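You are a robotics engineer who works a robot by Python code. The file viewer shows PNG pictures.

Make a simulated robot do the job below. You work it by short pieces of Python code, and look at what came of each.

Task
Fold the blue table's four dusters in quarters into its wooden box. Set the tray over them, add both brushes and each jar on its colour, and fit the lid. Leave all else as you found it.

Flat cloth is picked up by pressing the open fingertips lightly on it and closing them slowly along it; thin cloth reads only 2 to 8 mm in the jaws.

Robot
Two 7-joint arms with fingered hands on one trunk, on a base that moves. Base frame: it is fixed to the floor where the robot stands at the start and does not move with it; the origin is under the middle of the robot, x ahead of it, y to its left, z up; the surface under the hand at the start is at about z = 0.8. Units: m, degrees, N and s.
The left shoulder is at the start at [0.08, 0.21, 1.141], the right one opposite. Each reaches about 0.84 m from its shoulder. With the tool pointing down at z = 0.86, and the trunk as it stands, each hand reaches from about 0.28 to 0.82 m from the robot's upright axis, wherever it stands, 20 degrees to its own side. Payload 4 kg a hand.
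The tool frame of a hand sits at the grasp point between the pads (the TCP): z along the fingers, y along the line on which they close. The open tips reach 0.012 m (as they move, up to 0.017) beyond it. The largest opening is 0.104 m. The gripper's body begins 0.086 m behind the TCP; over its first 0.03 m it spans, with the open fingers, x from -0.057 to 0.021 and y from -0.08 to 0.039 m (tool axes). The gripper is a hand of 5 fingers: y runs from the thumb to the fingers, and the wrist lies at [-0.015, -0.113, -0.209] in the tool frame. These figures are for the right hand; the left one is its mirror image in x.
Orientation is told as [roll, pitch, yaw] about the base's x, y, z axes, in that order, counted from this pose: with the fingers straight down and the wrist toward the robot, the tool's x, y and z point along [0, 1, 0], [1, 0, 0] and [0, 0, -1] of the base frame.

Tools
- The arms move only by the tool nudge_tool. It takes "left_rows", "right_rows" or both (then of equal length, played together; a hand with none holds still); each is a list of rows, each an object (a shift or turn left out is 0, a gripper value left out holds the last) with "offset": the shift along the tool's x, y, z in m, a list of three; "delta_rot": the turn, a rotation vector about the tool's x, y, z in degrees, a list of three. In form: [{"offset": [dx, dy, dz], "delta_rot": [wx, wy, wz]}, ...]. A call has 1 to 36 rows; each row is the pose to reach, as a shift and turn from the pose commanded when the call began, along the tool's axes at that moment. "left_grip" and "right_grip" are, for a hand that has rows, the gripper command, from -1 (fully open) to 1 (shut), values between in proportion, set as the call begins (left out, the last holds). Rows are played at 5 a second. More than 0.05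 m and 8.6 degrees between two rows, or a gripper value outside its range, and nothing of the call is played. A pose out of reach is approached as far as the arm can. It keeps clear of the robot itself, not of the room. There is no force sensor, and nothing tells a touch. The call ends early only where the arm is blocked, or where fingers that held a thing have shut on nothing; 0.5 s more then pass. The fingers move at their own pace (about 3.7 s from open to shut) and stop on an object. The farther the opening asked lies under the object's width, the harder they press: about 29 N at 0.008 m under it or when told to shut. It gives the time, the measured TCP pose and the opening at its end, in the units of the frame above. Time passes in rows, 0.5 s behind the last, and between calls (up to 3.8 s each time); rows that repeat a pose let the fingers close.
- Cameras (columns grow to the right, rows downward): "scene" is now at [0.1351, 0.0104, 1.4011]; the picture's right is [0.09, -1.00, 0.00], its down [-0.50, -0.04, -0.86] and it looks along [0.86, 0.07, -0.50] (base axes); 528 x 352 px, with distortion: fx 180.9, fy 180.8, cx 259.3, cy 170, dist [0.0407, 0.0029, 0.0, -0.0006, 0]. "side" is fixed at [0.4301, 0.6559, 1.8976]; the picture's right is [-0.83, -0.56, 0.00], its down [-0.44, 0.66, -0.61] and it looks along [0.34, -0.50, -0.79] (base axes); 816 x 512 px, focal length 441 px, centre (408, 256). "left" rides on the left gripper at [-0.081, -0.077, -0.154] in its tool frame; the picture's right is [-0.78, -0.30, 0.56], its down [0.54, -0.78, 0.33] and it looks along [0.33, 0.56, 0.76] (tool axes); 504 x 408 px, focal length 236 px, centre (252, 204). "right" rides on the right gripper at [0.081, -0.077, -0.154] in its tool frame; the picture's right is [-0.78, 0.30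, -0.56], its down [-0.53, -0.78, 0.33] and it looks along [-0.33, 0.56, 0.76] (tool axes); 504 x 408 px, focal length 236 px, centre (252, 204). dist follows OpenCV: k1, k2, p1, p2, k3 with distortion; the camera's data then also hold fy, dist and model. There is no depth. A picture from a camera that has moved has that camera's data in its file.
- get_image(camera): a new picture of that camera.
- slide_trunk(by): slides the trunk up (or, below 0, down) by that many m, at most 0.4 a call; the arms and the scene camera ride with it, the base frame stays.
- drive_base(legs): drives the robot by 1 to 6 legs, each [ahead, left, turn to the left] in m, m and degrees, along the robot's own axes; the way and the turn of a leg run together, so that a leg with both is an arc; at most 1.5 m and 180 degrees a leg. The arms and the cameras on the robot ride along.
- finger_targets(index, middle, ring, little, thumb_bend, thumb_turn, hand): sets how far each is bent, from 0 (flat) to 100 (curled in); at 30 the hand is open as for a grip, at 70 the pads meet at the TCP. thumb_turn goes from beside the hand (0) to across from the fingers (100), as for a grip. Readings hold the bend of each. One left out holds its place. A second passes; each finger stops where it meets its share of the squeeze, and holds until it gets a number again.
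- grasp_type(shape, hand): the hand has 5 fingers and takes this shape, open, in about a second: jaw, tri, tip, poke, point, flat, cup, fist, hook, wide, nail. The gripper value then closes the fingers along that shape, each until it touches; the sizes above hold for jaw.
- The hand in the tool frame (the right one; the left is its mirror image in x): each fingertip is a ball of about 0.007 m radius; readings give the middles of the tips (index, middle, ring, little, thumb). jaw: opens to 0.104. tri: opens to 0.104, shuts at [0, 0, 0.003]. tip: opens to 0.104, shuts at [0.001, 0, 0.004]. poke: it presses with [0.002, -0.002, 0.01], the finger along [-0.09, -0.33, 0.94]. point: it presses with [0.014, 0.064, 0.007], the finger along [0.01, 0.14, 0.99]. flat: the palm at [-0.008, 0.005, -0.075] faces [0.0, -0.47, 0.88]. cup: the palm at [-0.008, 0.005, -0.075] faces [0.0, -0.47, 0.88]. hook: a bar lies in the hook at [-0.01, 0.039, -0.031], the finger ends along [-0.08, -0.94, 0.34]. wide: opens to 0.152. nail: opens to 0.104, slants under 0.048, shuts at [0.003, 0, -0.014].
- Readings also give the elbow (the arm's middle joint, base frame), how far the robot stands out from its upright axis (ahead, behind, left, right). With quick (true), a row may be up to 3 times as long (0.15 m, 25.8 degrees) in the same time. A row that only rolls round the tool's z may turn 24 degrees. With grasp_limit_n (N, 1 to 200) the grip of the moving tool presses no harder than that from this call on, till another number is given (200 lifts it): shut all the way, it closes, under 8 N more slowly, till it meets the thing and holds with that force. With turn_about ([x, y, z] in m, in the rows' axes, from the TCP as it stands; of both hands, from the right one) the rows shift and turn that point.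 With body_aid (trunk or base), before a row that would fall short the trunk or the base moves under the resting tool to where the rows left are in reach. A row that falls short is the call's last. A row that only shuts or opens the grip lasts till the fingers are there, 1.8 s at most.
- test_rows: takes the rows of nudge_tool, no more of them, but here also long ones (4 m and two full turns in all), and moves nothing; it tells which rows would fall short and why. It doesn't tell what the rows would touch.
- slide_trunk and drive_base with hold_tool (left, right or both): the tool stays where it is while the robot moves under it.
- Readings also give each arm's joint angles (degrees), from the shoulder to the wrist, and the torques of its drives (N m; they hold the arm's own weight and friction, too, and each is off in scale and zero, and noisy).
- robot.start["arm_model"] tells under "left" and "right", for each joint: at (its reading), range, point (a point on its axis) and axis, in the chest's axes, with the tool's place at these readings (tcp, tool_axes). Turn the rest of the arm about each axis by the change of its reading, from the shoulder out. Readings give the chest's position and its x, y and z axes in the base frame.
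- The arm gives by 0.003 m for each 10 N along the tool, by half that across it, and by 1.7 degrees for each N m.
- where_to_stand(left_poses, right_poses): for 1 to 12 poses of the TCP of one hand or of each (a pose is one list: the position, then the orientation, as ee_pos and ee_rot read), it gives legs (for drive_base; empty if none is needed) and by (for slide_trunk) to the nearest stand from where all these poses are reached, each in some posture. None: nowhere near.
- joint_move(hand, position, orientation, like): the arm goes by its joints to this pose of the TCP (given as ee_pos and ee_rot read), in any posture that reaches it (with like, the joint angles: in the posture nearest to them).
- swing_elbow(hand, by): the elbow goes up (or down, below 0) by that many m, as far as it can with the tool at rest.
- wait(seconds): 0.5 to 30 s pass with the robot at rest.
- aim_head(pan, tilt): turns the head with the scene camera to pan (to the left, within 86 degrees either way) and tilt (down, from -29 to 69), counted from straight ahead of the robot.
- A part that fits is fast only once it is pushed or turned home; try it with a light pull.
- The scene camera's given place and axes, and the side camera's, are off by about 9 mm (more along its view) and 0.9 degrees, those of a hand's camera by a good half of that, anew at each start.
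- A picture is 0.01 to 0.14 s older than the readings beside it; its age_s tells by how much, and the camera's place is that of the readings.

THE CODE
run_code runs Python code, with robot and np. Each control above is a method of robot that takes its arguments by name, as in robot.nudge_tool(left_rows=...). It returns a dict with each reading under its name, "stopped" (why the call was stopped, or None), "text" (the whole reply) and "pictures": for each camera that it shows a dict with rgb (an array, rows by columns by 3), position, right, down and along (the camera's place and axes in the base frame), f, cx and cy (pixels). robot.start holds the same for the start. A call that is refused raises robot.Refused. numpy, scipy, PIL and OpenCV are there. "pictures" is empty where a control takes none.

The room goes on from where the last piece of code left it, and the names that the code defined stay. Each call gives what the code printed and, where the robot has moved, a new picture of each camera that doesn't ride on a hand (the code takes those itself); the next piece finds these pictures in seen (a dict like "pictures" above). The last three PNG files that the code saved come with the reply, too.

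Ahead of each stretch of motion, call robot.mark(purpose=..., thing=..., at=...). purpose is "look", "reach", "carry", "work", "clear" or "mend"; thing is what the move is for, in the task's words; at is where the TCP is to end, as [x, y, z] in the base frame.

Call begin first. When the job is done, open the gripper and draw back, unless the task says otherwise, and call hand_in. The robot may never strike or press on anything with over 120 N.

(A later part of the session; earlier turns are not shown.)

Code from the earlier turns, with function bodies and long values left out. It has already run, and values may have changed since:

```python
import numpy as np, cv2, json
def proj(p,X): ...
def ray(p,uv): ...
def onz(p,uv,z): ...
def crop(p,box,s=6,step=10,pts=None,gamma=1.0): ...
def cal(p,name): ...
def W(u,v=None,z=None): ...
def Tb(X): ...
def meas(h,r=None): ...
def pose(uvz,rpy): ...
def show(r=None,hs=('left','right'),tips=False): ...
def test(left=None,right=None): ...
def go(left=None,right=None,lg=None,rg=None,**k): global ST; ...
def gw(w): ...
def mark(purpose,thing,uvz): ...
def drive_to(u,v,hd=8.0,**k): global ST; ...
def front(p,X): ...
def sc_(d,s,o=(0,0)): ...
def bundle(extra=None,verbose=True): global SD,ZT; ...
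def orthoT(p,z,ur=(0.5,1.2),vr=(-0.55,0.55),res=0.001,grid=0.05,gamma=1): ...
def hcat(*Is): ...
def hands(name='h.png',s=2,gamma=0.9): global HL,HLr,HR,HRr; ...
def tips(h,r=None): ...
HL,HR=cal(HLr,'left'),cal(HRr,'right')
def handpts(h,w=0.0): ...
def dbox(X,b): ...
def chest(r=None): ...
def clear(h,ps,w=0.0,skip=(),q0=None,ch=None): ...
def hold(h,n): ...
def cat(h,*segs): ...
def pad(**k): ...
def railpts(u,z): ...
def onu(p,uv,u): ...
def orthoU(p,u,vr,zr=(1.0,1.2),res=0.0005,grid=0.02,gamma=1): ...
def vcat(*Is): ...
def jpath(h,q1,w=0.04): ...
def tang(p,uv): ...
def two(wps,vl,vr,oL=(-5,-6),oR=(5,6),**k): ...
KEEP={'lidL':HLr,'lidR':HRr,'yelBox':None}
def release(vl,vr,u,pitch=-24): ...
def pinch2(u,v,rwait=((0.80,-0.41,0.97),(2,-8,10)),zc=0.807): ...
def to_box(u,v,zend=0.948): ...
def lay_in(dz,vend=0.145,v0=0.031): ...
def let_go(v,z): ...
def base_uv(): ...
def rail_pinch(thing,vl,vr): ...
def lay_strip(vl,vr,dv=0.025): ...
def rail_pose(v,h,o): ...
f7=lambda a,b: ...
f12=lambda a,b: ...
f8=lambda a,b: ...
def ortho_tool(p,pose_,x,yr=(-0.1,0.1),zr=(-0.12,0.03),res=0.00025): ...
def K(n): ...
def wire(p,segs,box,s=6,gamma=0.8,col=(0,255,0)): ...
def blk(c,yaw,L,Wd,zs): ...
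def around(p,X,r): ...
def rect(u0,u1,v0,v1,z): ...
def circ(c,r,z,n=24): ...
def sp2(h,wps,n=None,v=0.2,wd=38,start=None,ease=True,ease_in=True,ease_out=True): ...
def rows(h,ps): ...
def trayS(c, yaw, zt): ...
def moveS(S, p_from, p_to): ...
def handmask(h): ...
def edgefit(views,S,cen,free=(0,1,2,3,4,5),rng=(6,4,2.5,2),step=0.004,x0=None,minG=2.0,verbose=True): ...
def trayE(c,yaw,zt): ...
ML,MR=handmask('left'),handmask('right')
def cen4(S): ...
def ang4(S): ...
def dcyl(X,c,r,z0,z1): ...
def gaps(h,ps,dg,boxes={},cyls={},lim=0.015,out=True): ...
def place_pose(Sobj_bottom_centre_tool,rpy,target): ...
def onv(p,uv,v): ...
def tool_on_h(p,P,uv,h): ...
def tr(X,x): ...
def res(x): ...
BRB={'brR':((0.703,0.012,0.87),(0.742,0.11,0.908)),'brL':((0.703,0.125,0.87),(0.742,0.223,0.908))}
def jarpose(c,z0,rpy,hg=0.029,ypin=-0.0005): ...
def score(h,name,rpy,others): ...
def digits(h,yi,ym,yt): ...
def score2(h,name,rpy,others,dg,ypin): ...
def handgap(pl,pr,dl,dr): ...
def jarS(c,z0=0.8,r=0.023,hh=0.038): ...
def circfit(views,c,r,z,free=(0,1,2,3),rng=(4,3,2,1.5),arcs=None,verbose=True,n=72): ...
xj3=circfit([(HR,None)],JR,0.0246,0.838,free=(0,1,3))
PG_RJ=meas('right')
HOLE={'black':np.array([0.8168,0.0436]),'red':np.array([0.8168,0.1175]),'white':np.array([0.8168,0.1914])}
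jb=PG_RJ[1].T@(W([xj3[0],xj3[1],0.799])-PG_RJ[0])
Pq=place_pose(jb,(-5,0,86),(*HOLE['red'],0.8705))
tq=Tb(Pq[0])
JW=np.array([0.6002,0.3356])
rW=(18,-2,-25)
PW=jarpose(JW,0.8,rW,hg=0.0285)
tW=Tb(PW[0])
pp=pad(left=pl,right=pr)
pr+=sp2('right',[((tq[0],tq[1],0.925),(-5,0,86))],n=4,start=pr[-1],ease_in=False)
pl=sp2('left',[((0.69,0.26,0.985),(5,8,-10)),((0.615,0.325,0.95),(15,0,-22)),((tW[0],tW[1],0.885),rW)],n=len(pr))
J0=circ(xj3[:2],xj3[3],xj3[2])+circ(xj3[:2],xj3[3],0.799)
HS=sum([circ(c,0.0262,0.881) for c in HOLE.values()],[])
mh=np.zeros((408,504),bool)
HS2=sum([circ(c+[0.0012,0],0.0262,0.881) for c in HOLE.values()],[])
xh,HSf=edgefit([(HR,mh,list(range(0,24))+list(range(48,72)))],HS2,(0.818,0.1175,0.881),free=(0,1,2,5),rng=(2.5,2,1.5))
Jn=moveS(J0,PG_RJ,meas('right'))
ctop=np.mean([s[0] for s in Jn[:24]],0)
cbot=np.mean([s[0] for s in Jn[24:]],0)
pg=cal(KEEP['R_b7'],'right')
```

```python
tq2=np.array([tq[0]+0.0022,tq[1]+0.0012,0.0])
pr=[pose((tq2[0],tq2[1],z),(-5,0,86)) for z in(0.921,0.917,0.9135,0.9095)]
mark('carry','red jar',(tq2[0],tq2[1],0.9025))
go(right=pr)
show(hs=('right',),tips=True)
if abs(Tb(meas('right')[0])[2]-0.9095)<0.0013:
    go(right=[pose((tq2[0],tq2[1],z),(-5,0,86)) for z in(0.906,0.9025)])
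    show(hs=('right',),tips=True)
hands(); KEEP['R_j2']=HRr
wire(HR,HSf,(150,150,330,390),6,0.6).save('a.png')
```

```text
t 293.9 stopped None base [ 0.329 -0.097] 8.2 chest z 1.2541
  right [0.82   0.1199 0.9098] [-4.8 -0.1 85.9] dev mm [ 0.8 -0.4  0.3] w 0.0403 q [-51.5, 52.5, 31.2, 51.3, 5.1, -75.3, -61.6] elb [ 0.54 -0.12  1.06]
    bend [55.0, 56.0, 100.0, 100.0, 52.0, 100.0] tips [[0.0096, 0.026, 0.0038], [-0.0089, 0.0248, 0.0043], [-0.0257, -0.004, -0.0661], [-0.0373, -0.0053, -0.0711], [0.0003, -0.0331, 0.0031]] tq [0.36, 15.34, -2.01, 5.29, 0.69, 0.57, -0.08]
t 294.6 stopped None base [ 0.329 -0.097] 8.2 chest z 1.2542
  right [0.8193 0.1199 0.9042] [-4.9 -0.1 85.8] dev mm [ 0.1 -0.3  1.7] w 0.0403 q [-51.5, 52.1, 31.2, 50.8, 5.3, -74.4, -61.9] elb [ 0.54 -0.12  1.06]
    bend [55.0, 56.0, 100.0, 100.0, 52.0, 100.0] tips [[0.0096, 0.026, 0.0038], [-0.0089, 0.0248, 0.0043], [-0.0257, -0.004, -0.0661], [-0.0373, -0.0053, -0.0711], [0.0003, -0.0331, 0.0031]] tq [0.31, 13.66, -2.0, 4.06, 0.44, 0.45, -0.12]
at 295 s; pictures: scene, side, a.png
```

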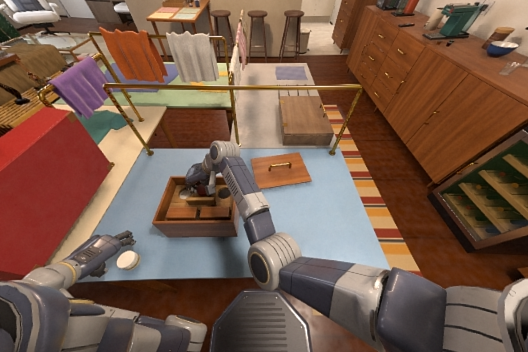

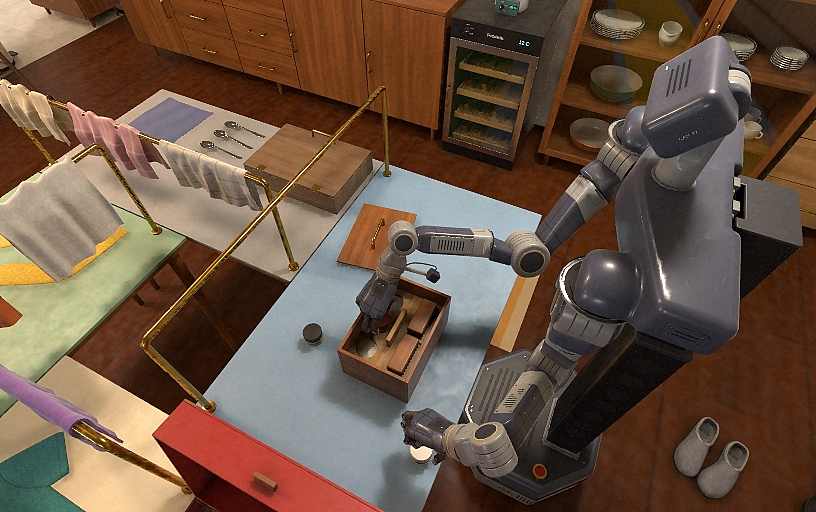

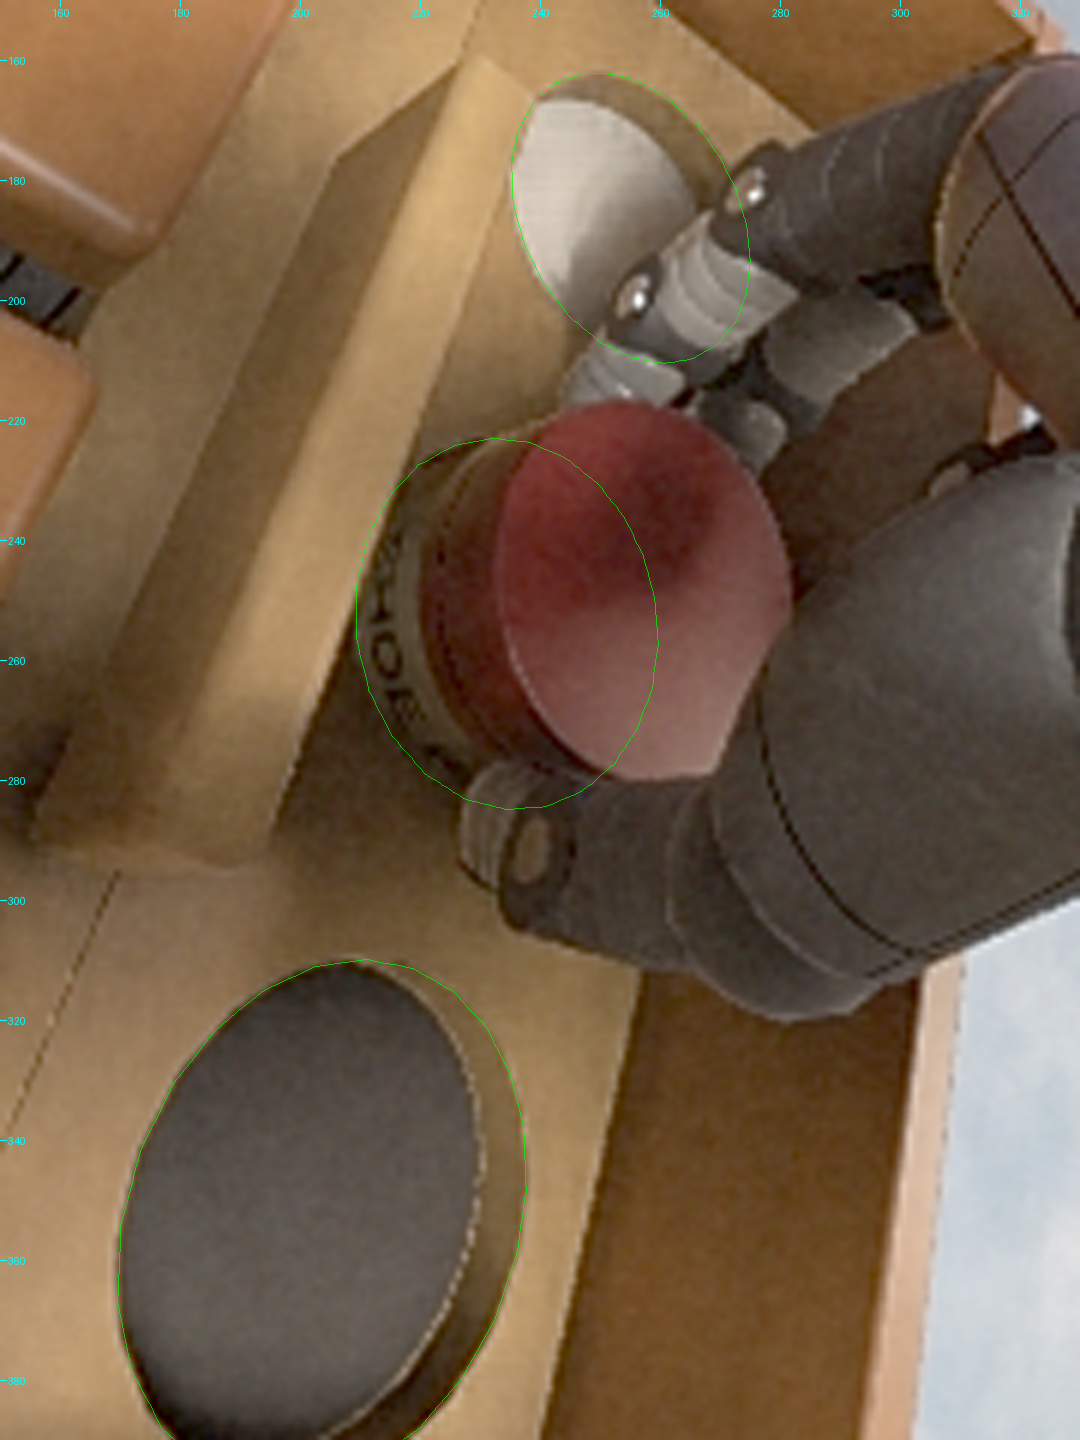

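```python
mark('reach','white jar',tuple(tW))
ST=robot.grasp_type(shape='tip',hand='left')
show(hs=('left',),tips=True)
hands(); KEEP['L_tip']=HLr
xw=circfit([(HL,None)],JW,0.0246,0.838,free=(0,1,3),rng=(3,2,1.5))
crop(HL,(160,140,380,350),5,20,gamma=0.7,pts=proj(HL,tips('left'))).save('a.png')
LID0=blk((0.994,-0.191),10.2,0.2545,0.185,(0.809,))
V=[cal(KEEP['R232'],'right'),cal(KEEP['L_t1'],'left'),cal(KEEP['L_a'],'left'),cal(KEEP['R_b4'],'right')]
ims=[]
for p in V:
    print(proj(p,W([0.994,-0.191,0.83])).round(0))
ims=[wire(V[0],LID0,(0,30,240,210),5),wire(V[2],LID0,(165,90,285,200),8)]
hcat(*ims).save('b.png')
```

```text
t 295.5 stopped None base [ 0.329 -0.097] 8.2 chest z 1.2541
  left [0.6001 0.3344 0.884 ] [ 17.7  -1.9 -24.8] dev mm [-0. -0. -1.] w 0.0955 q [90.5, -3.3, -14.9, 114.8, 41.2, -99.2, -94.9] elb [0.4  0.07 0.96]
    bend [31.0, 90.0, 95.0, 96.0, 35.0, 98.0] tips [[-0.0005, 0.0571, 0.0032], [0.0093, -0.0026, -0.0417], [0.0252, -0.0071, -0.0549], [0.0362, -0.0081, -0.062], [0.0004, -0.0599, 0.0014]] tq [1.23, 4.01, 0.19, 6.01, 0.83, 0.45, 0.06]
circle [0.601  0.3361 0.838  0.025 ] n 72 med 0.12
[[147. 102.]]
[[445.  31.]]
[[209. 144.]]
[[378. 189.]]
at 296 s; pictures: scene, side, a.png
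```

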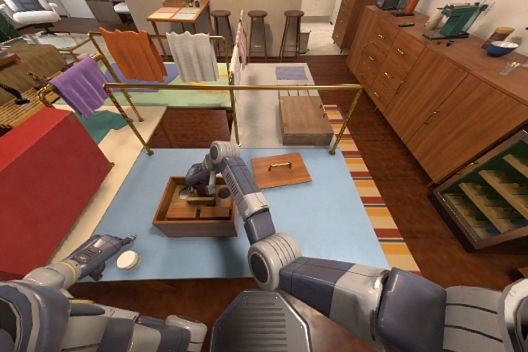

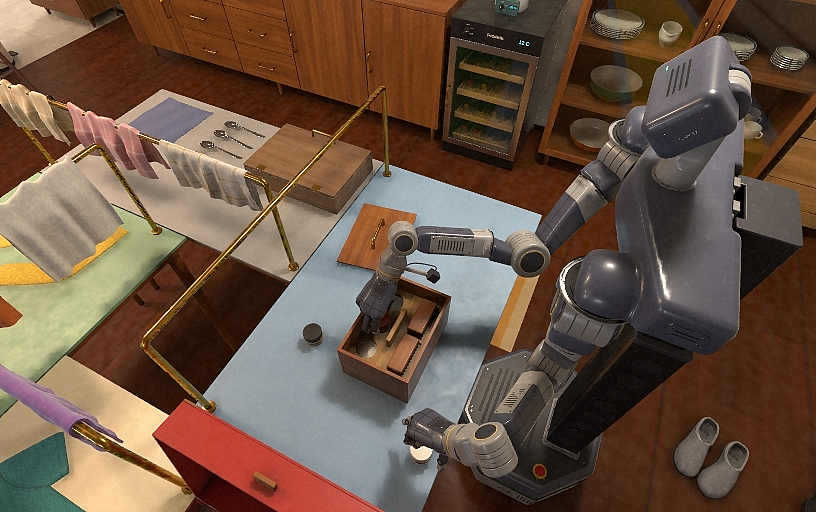

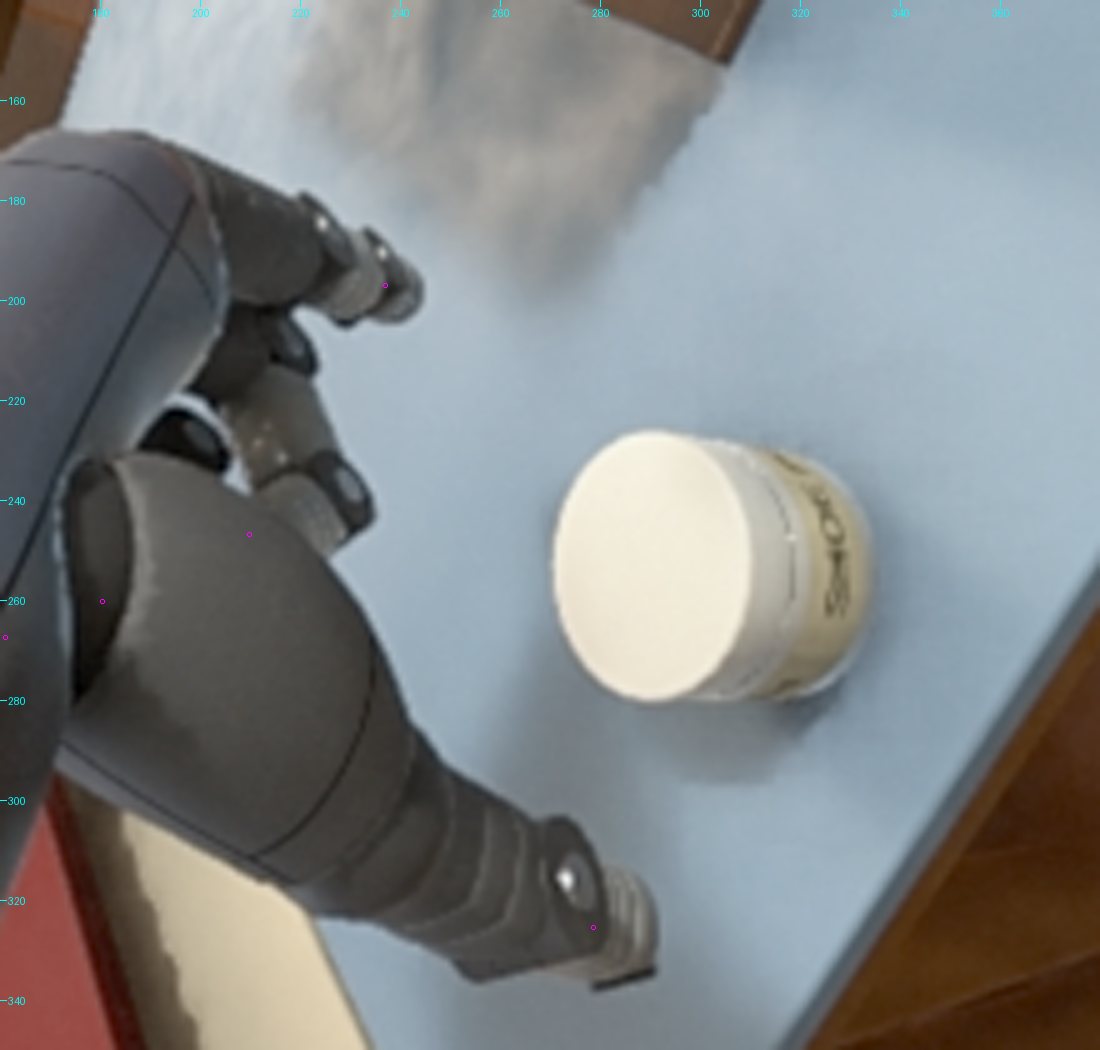

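View /workdir/runs/start0/b.png

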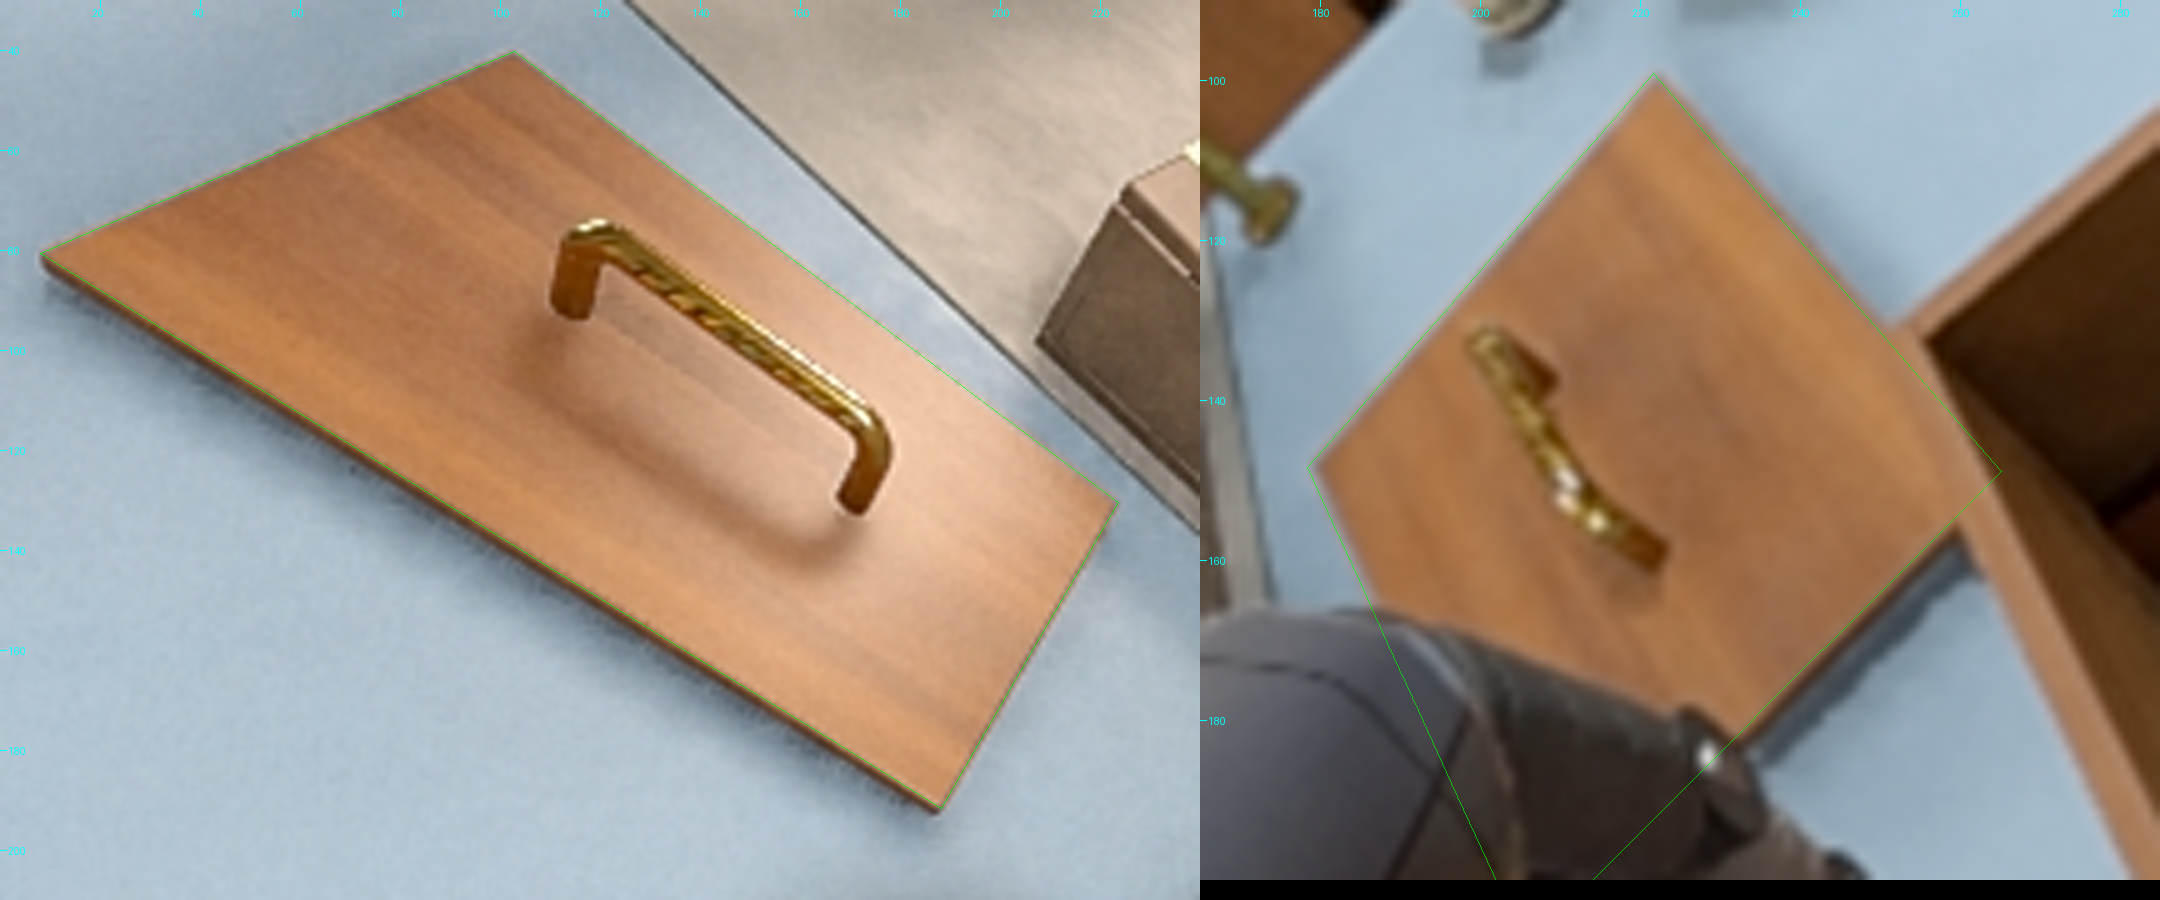

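```python
LID0=blk((0.994,-0.191),10.2,0.2545,0.185,(0.809,))[:4]
mbox=ML.copy(); cv2.fillPoly(mbox.view(np.uint8),[np.array([(245,128),(300,80),(330,200),(262,165)],np.int32)],1)
xl,LIDf=edgefit([(V[0],None,None),(V[2],mbox,None),(V[1],None,None)],LID0,(0.994,-0.191,0.809),free=(0,1,2,5),rng=(2,1.5,1.2))
cl=cen4(LIDf); print(cl.round(4))
p=V[0]; A=Tb(onz(p,(114,91.5),cl[2])); B=Tb(onz(p,(170.5,130.5),cl[2])); print(A.round(4),B.round(4),((A+B)/2).round(4),np.linalg.norm(A-B))
ey=np.array([np.cos(np.radians(10.2+xl[5])),np.sin(np.radians(10.2+xl[5])),0])
for uv in((135,86),(147,94.7),(162,105.5)):
    o,d=ray(p,uv); o=Tb(o); d=Tb(d); print((o+d*((cl-o)@ey)/(d@ey)).round(4))
print('bar width px ~6.8 ->',6.8/236*np.linalg.norm(Tb(p['position'])-[0.994,-0.191,0.845])*0.88)
JW=np.array([0.6008,0.336]); PW=jarpose(JW,0.799,rW,hg=0.0295,ypin=0.0); tW=Tb(PW[0])+[0,0,0.0008]
pl=sp2('left',[(tW,rW)],n=9)
pr=[pose((tq2[0],tq2[1],0.904),(-5,0,86)),pose((tq2[0],tq2[1]-0.0005,0.905),(-5,0,86)),pose((tq2[0],tq2[1]-0.001,0.908),(-5,0,86))]
pr+=sp2('right',[((tq2[0],tq2[1]-0.002,0.93),(-5,0,86)),((0.823,0.10,0.975),(-4,0,82))],start=pr[-1],n=6,ease_out=False)
print(gaps('right',pr,(0.034,0.034,-0.035),BRB))
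mark('clear','red jar',(0.823,0.10,0.975))
go(left=pl,right=pr,lg=gw(0.066),rg=gw(0.054))
show(tips=True)
hands(); KEEP['L_j2']=HLr; KEEP['R_j3']=HRr
xw=circfit([(HL,None)],JW,0.0248,0.838,free=(0,1),rng=(3,2,1.5)); print('jar top in tool',(meas('left')[1].T@(W(xw[:3])-meas('left')[0])).round(4),'at pinch height',(meas('left')[1].T@(W([xw[0],xw[1],0.8285])-meas('left')[0])).round(4))
crop(HL,(180,160,340,330),6,20,gamma=0.8,pts=proj(HL,tips('left'))).save('a.png')
wire(HR,HSf+circ((0.8193,0.1173),0.0245,0.911),(120,130,330,408),4,0.6).save('b.png')
```

```text
fit [-0.21  0.21 -0.27  0.    0.   -0.09] n 448 med 0.17 sd [0.12 0.09 0.11 0.05]
[ 0.9938 -0.1908  0.8087]
[ 0.9858 -0.1413  0.8087] [ 1.0034 -0.2401  0.8087] [ 0.9946 -0.1907  0.8087] 0.10034398697276167
[ 0.9898 -0.1686  0.8438]
[ 0.9933 -0.1881  0.8437]
[ 0.9978 -0.2133  0.8436]
bar width px ~6.8 -> 0.011017459552979385
far 11.0(ring), traytop 10.9(index)
t 298.1 stopped None base [ 0.329 -0.097] 8.2 chest z 1.2541
  left [0.6005 0.3347 0.8319] [ 17.7  -1.9 -24.8] dev mm [ 0.3 -0.4 -0.7] w 0.0651 q [89.9, -7.2, -13.4, 107.4, 39.9, -91.4, -103.0] elb [0.4  0.05 0.96]
    bend [45.0, 93.0, 95.0, 96.0, 44.0, 100.0] tips [[-0.0001, 0.0392, 0.004], [0.009, -0.003, -0.0469], [0.025, -0.0075, -0.0559], [0.0362, -0.0081, -0.062], [0.0001, -0.0408, 0.0035]] tq [1.7, 3.76, -0.56, 6.36, 0.86, 0.28, 0.07]
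  right [0.8229 0.0991 0.9751] [-3.8  0.  82. ] dev mm [-0.1 -0.9  0.1] w 0.0536 q [-51.1, 55.1, 29.9, 60.5, 3.3, -85.7, -55.5] elb [ 0.55 -0.12  1.07]
    bend [49.0, 49.0, 95.0, 96.0, 49.0, 100.0] tips [[0.0079, 0.0338, 0.0046], [-0.0084, 0.0339, 0.0039], [-0.0251, -0.0074, -0.0552], [-0.0358, -0.0095, -0.0618], [0.0001, -0.0351, 0.0028]] tq [0.48, 15.48, -2.35, 4.42, 0.47, 0.52, -0.09]
circle [0.6008 0.3357 0.838  0.0248] n 57 med 0.14
jar top in tool [ 0.0029  0.0001 -0.0055] at pinch height [-0.     -0.0002  0.0036]
at 298 s; pictures: scene, side, a.png, b.png
```

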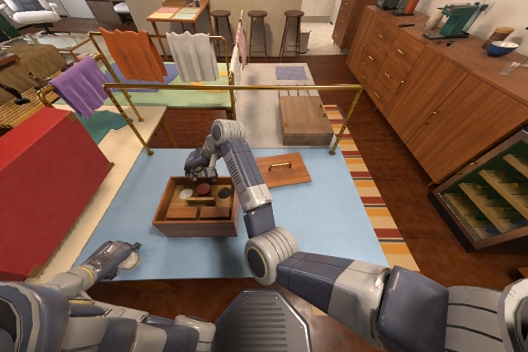

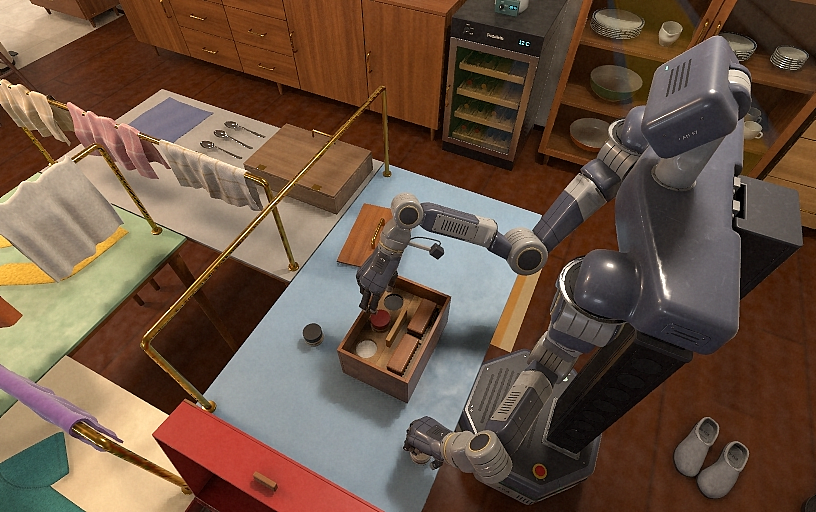

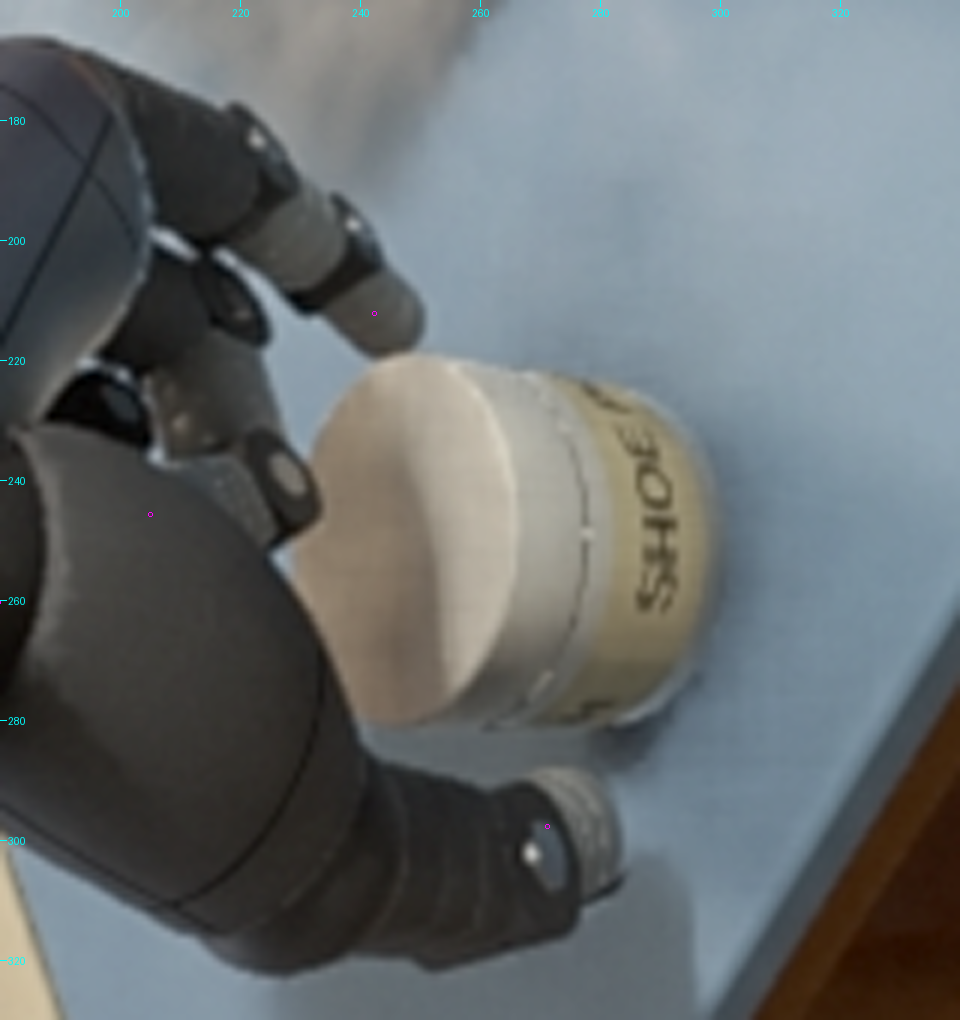

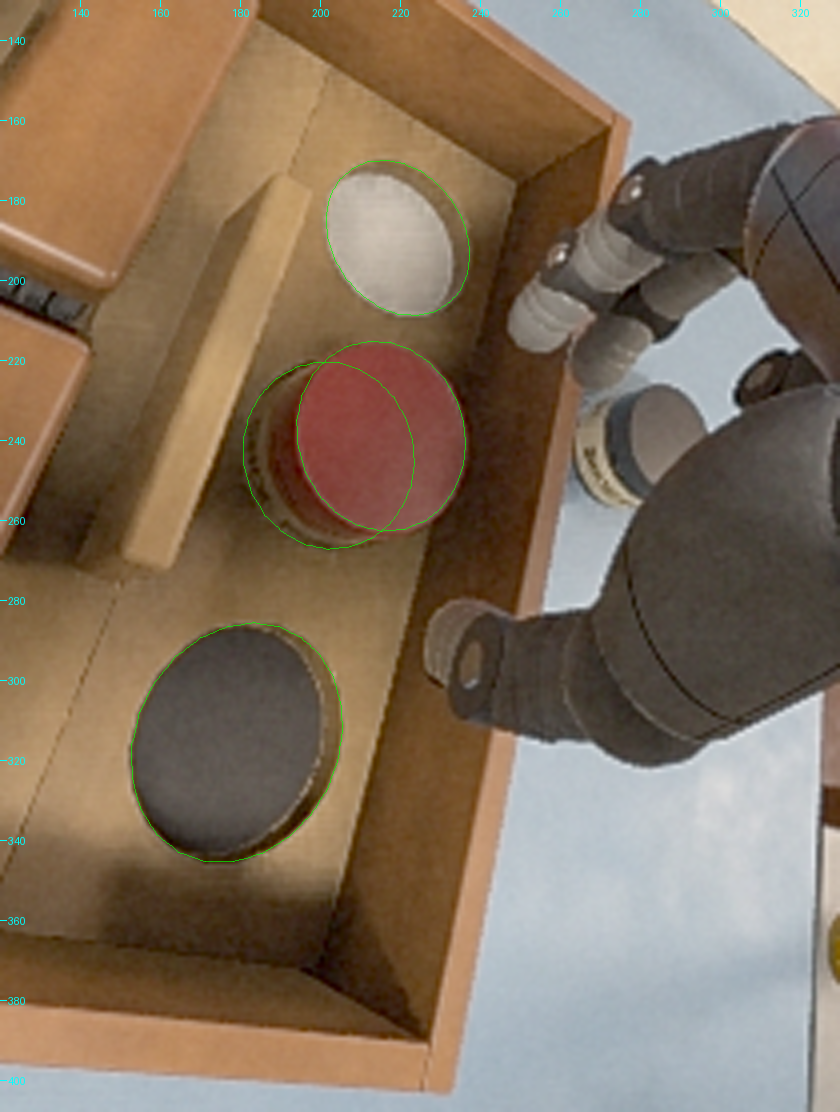

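```python
LY=10.1; LC=np.array([0.994,-0.191])
pr=sp2('right',[((0.88,-0.02,0.99),(-2,0,58)),((0.975,-0.17,0.955),(0,0,20)),((LC[0],LC[1],0.90),(0,0,LY))],v=0.22)
r=test(right=pr); clear('right',pr,0.05); print(len(pr))
if 'every row is in reach' in r['text']:
    mark('reach','white jar',tuple(tW))
    go(left=hold('left',len(pr)),right=pr,lg=1,rg=gw(0.04),grasp_limit_n=8)
show(tips=True)
hands(); KEEP['L_j3']=HLr; KEEP['R_l1']=HRr
PG_LW=meas('left')
xw=circfit([(HL,None)],JW,0.0248,0.838,free=(0,1),rng=(3,2,1.5)); print('at pinch height',(meas('left')[1].T@(W([xw[0],xw[1],0.8285])-meas('left')[0])).round(4))
wire(HL,jarS(xw[:2],0.799,0.0248,0.039),(180,160,340,330),6).save('a.png')
def bar(c,yaw,z):
    a=np.radians(yaw); ex=np.array([-np.sin(a),np.cos(a)]); A=np.array(c)+0.05*ex; B=np.array(c)-0.05*ex
    return [(np.r_[A,z+0.035],np.r_[B,z+0.035]),(np.r_[A,z],np.r_[A,z+0.035]),(np.r_[B,z],np.r_[B,z+0.035])]
wire(HR,LIDf+bar(LC,LY,0.8087),(0,40,400,408),3).save('b.png')
```

```text
every row is in reach
right fingertips at the last pose, as now bent (base frame): [[1.041, -0.034, 0.896], [1.046, -0.05, 0.896], [1.012, -0.078, 0.955], [1.014, -0.089, 0.962], [0.978, -0.063, 0.897]]
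right ikerr 0.000 q [-30.0, 50.0, 42.0, 58.0, -21.0, -63.0, -17.0] {}
12
t 301.0 stopped None base [ 0.329 -0.097] 8.2 chest z 1.2539
  left [0.6006 0.3344 0.8323] [ 17.7  -1.9 -24.8] dev mm [ 0.3 -0.7 -0.3] w 0.043 q [89.9, -7.1, -13.4, 107.4, 40.0, -91.5, -103.0] elb [0.4  0.06 0.96]
    bend [53.0, 100.0, 100.0, 100.0, 52.0, 100.0] tips [[0.0, 0.0279, 0.0033], [0.0091, -0.0024, -0.059], [0.0251, -0.0052, -0.0653], [0.0371, -0.0062, -0.0701], [-0.0005, -0.0323, 0.0032]] tq [1.71, 4.1, 0.25, 6.42, 0.84, 0.4, 0.03]
  right [ 0.9941 -0.1926  0.8997] [ 0.3  0.1 10. ] dev mm [ 0.1 -1.6 -0.3] w 0.0403 q [-29.9, 49.5, 42.5, 59.4, -20.3, -63.2, -17.8] elb [ 0.59 -0.19  1.05]
    bend [54.0, 55.0, 95.0, 96.0, 55.0, 100.0] tips [[0.0077, 0.027, 0.0042], [-0.0083, 0.0278, 0.0036], [-0.0251, -0.0074, -0.0552], [-0.0358, -0.0095, -0.0618], [0.0005, -0.0294, 0.003]] tq [-0.21, 13.91, -3.36, 5.12, 0.11, 0.8, -0.1]
circle [0.5996 0.336  0.838  0.0248] n 54 med 0.14
at pinch height [-0.0001 -0.0017  0.0039]
at 301 s; pictures: scene, side, a.png, b.png
```

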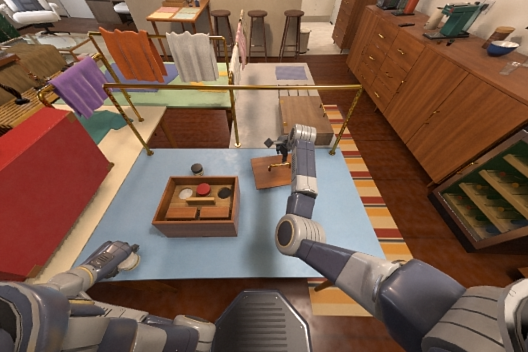

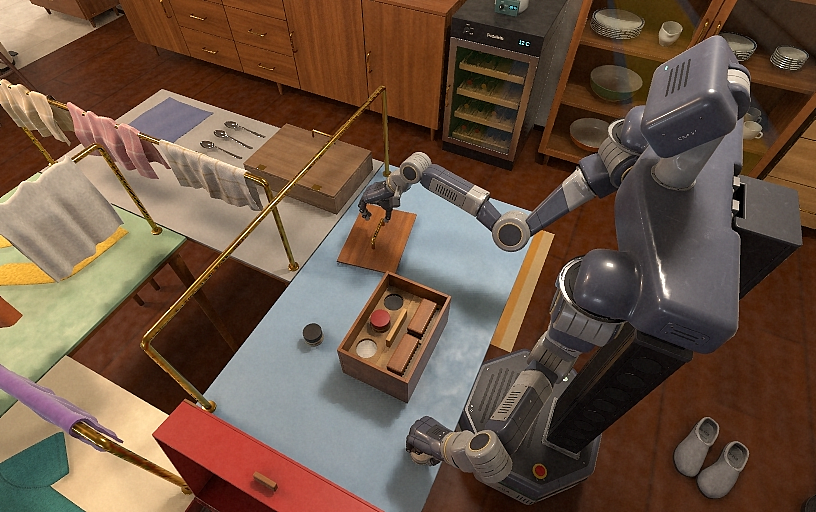

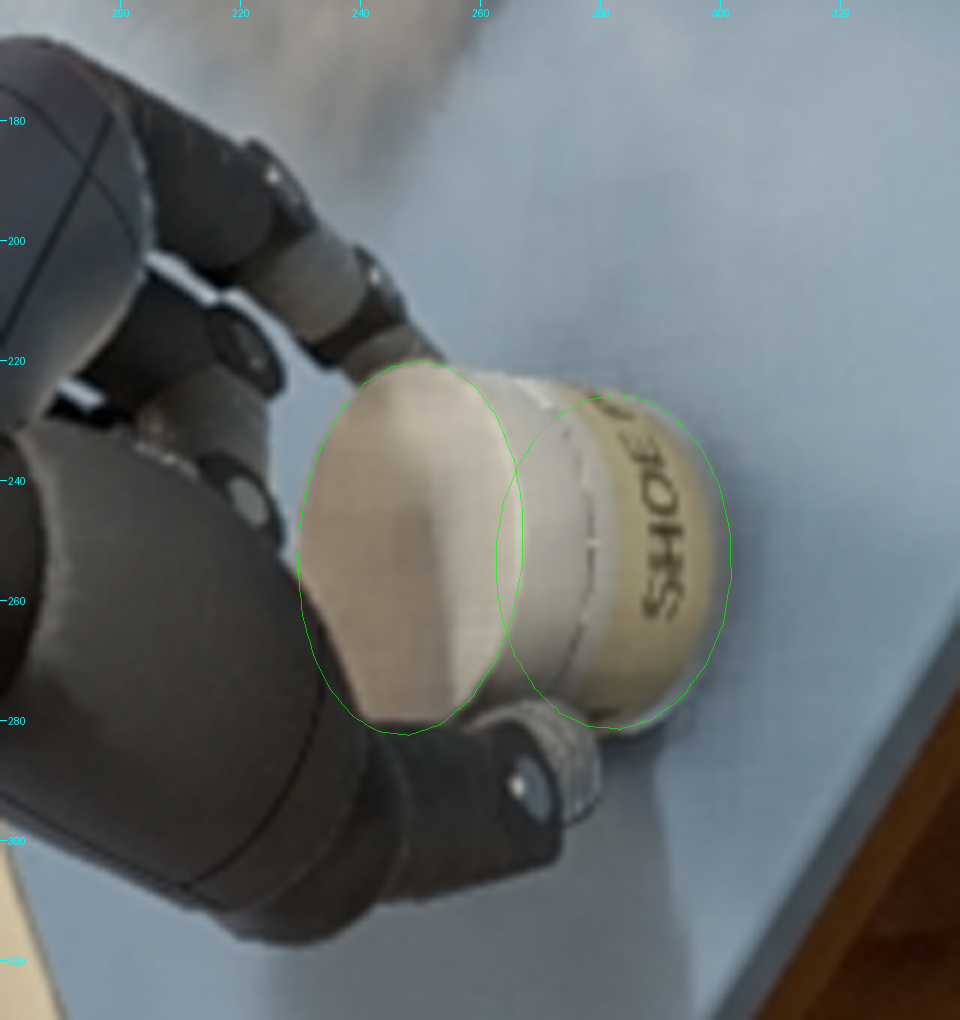

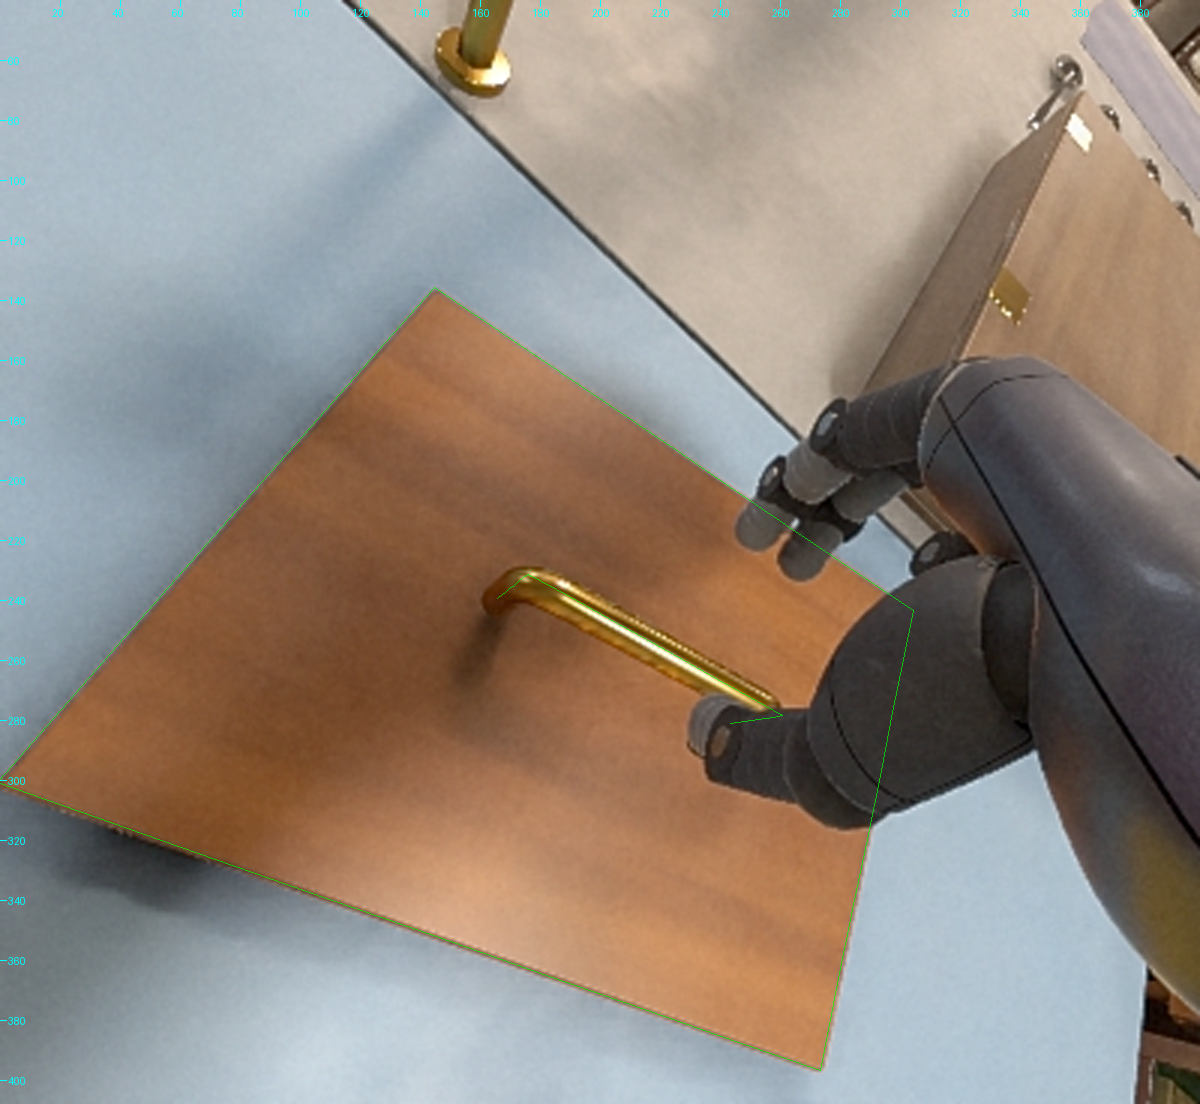

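```python
_dig2=digits
def digits(h,yi,ym,yt):
    A,N=_dig2(h,yi,ym,yt)
    if ym is None:
        k=[i for i,n in enumerate(N) if n=='middle']; sg=-1 if h=='left' else 1
        pts=np.array([(-0.003,-0.047),(0.005,-0.031),(0.031,-0.031),(0.033,-0.078)]); 
        A[k,1:3]=np.concatenate([pts[j]*(1-t[:,None])+pts[j+1]*t[:,None] for j in range(3) for t in [np.linspace(0,1,5)]])
    return A,N
jw=PG_LW[1].T@(W([xw[0],xw[1],0.799])-PG_LW[0]); print(jw.round(4))
RED={'red':(HOLE['red']+[0.001,0],0.0246,0.87,0.911)}
for yaw in(-35,-40,-43,-46,-50,-55):
    Pq=place_pose(jw,(17.7,-1.9,yaw),(*HOLE['white'],0.872)); up=[(Pq[0]+[0,0,dz],Pq[1]) for dz in(0,.008,.016,.025,.035)]
    print(yaw,Tb(Pq[0]).round(4),gaps('left',up,(0.028,None,-0.0323),BRB,RED,0.012),'| open',gaps('left',up,(0.033,None,-0.0345),BRB,RED,0.012))
```

```text
[-0.0091 -0.0027  0.032 ]
-35 [0.8175 0.1896 0.9053] far 5.0(index) | open far 1.8(index)
-40 [0.8174 0.1895 0.9053] far 7.4(index) | open far 4.2(index)
-43 [0.8173 0.1895 0.9053] far 8.8(index) | open far 5.8(index)
-46 [0.8172 0.1895 0.9053] far 10.2(index) | open far 7.4(index), leftW 11.4(thumb)
-50 [0.817  0.1895 0.9053] leftW 10.4(thumb), red 11.9(index) | open far 9.2(index), leftW 9.2(thumb), red 10.9(index)
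-55 [0.8169 0.1895 0.9053] leftW 7.9(thumb), red 9.9(index) | open far 11.6(index), leftW 6.6(thumb), red 8.7(index)
at 301 s; pictures: none, as the robot has not moved
```

```python
rWp=(17.7,-1.9,-50); Pq=place_pose(jw,rWp,(*HOLE['white'],0.872)); tw=Tb(Pq[0])
pl=sp2('left',[((0.608,0.33,0.90),(18,-2,-27)),((0.67,0.285,0.985),(18,-2,-36)),((tw[0]-0.028,tw[1]+0.012,0.983),(17.7,-1.9,-48)),((tw[0],tw[1],0.958),rWp)],n=14,ease_out=False)
pl+=sp2('left',[((tw[0],tw[1],0.927),rWp)],n=4,start=pl[-1],ease_in=False)
r=test(left=pl); print(gaps('left',pl,(0.028,None,-0.0323),BRB,RED))
for q in pl: print(Tb(q[0]+q[1]@jw).round(3),end=' ')
if 'every row is in reach' in r['text']:
    mark('carry','white jar',tuple(tw))
    go(left=pl)
show(hs=('left',),tips=True)
hands(); KEEP['L_j4']=HLr
JW0=jarS(xw[:2],0.799,0.0248,0.039); Jn=moveS(JW0,PG_LW,meas('left'))
wire(HL,HS+Jn+circ(HOLE['red'],0.0246,0.911),(190,130,400,350),6,0.7).save('a.png')
```

```text
every row is in reach
left fingertips at the last pose, as now bent (base frame): [[0.805, 0.283, 0.923], [0.774, 0.297, 0.985], [0.78, 0.309, 0.996], [0.786, 0.317, 1.004], [0.76, 0.323, 0.922]]
far 12.3(index), leftW 12.7(thumb)
[0.6   0.337 0.813] [0.601 0.335 0.833] [0.605 0.333 0.857] [0.612 0.329 0.883] [0.625 0.319 0.911] [0.642 0.307 0.935] [0.661 0.293 0.95 ] [0.68  0.279 0.952] [0.702 0.262 0.952] [0.727 0.244 0.951] [0.751 0.226 0.951] [0.775 0.211 0.95 ] [0.797 0.199 0.946] [0.817 0.191 0.925] [0.817 0.191 0.916] [0.817 0.191 0.907] [0.817 0.191 0.899] [0.817 0.191 0.894] t 304.8 stopped None base [ 0.329 -0.097] 8.2 chest z 1.2538
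  left [0.818  0.1889 0.9265] [ 17.9  -1.9 -49.9] dev mm [ 0.9 -0.6 -0.5] w 0.043 q [52.1, 20.0, -33.0, 102.4, 39.8, -85.7, -64.3] elb [0.45 0.19 0.97]
    bend [54.0, 100.0, 100.0, 100.0, 52.0, 100.0] tips [[0.0, 0.0279, 0.0033], [0.0091, -0.0024, -0.059], [0.0251, -0.0052, -0.0653], [0.0371, -0.0062, -0.0701], [-0.0005, -0.0323, 0.0032]] tq [1.89, 7.97, 0.91, 6.57, 0.59, 1.0, 0.02]
at 305 s; pictures: scene, side, a.png
```

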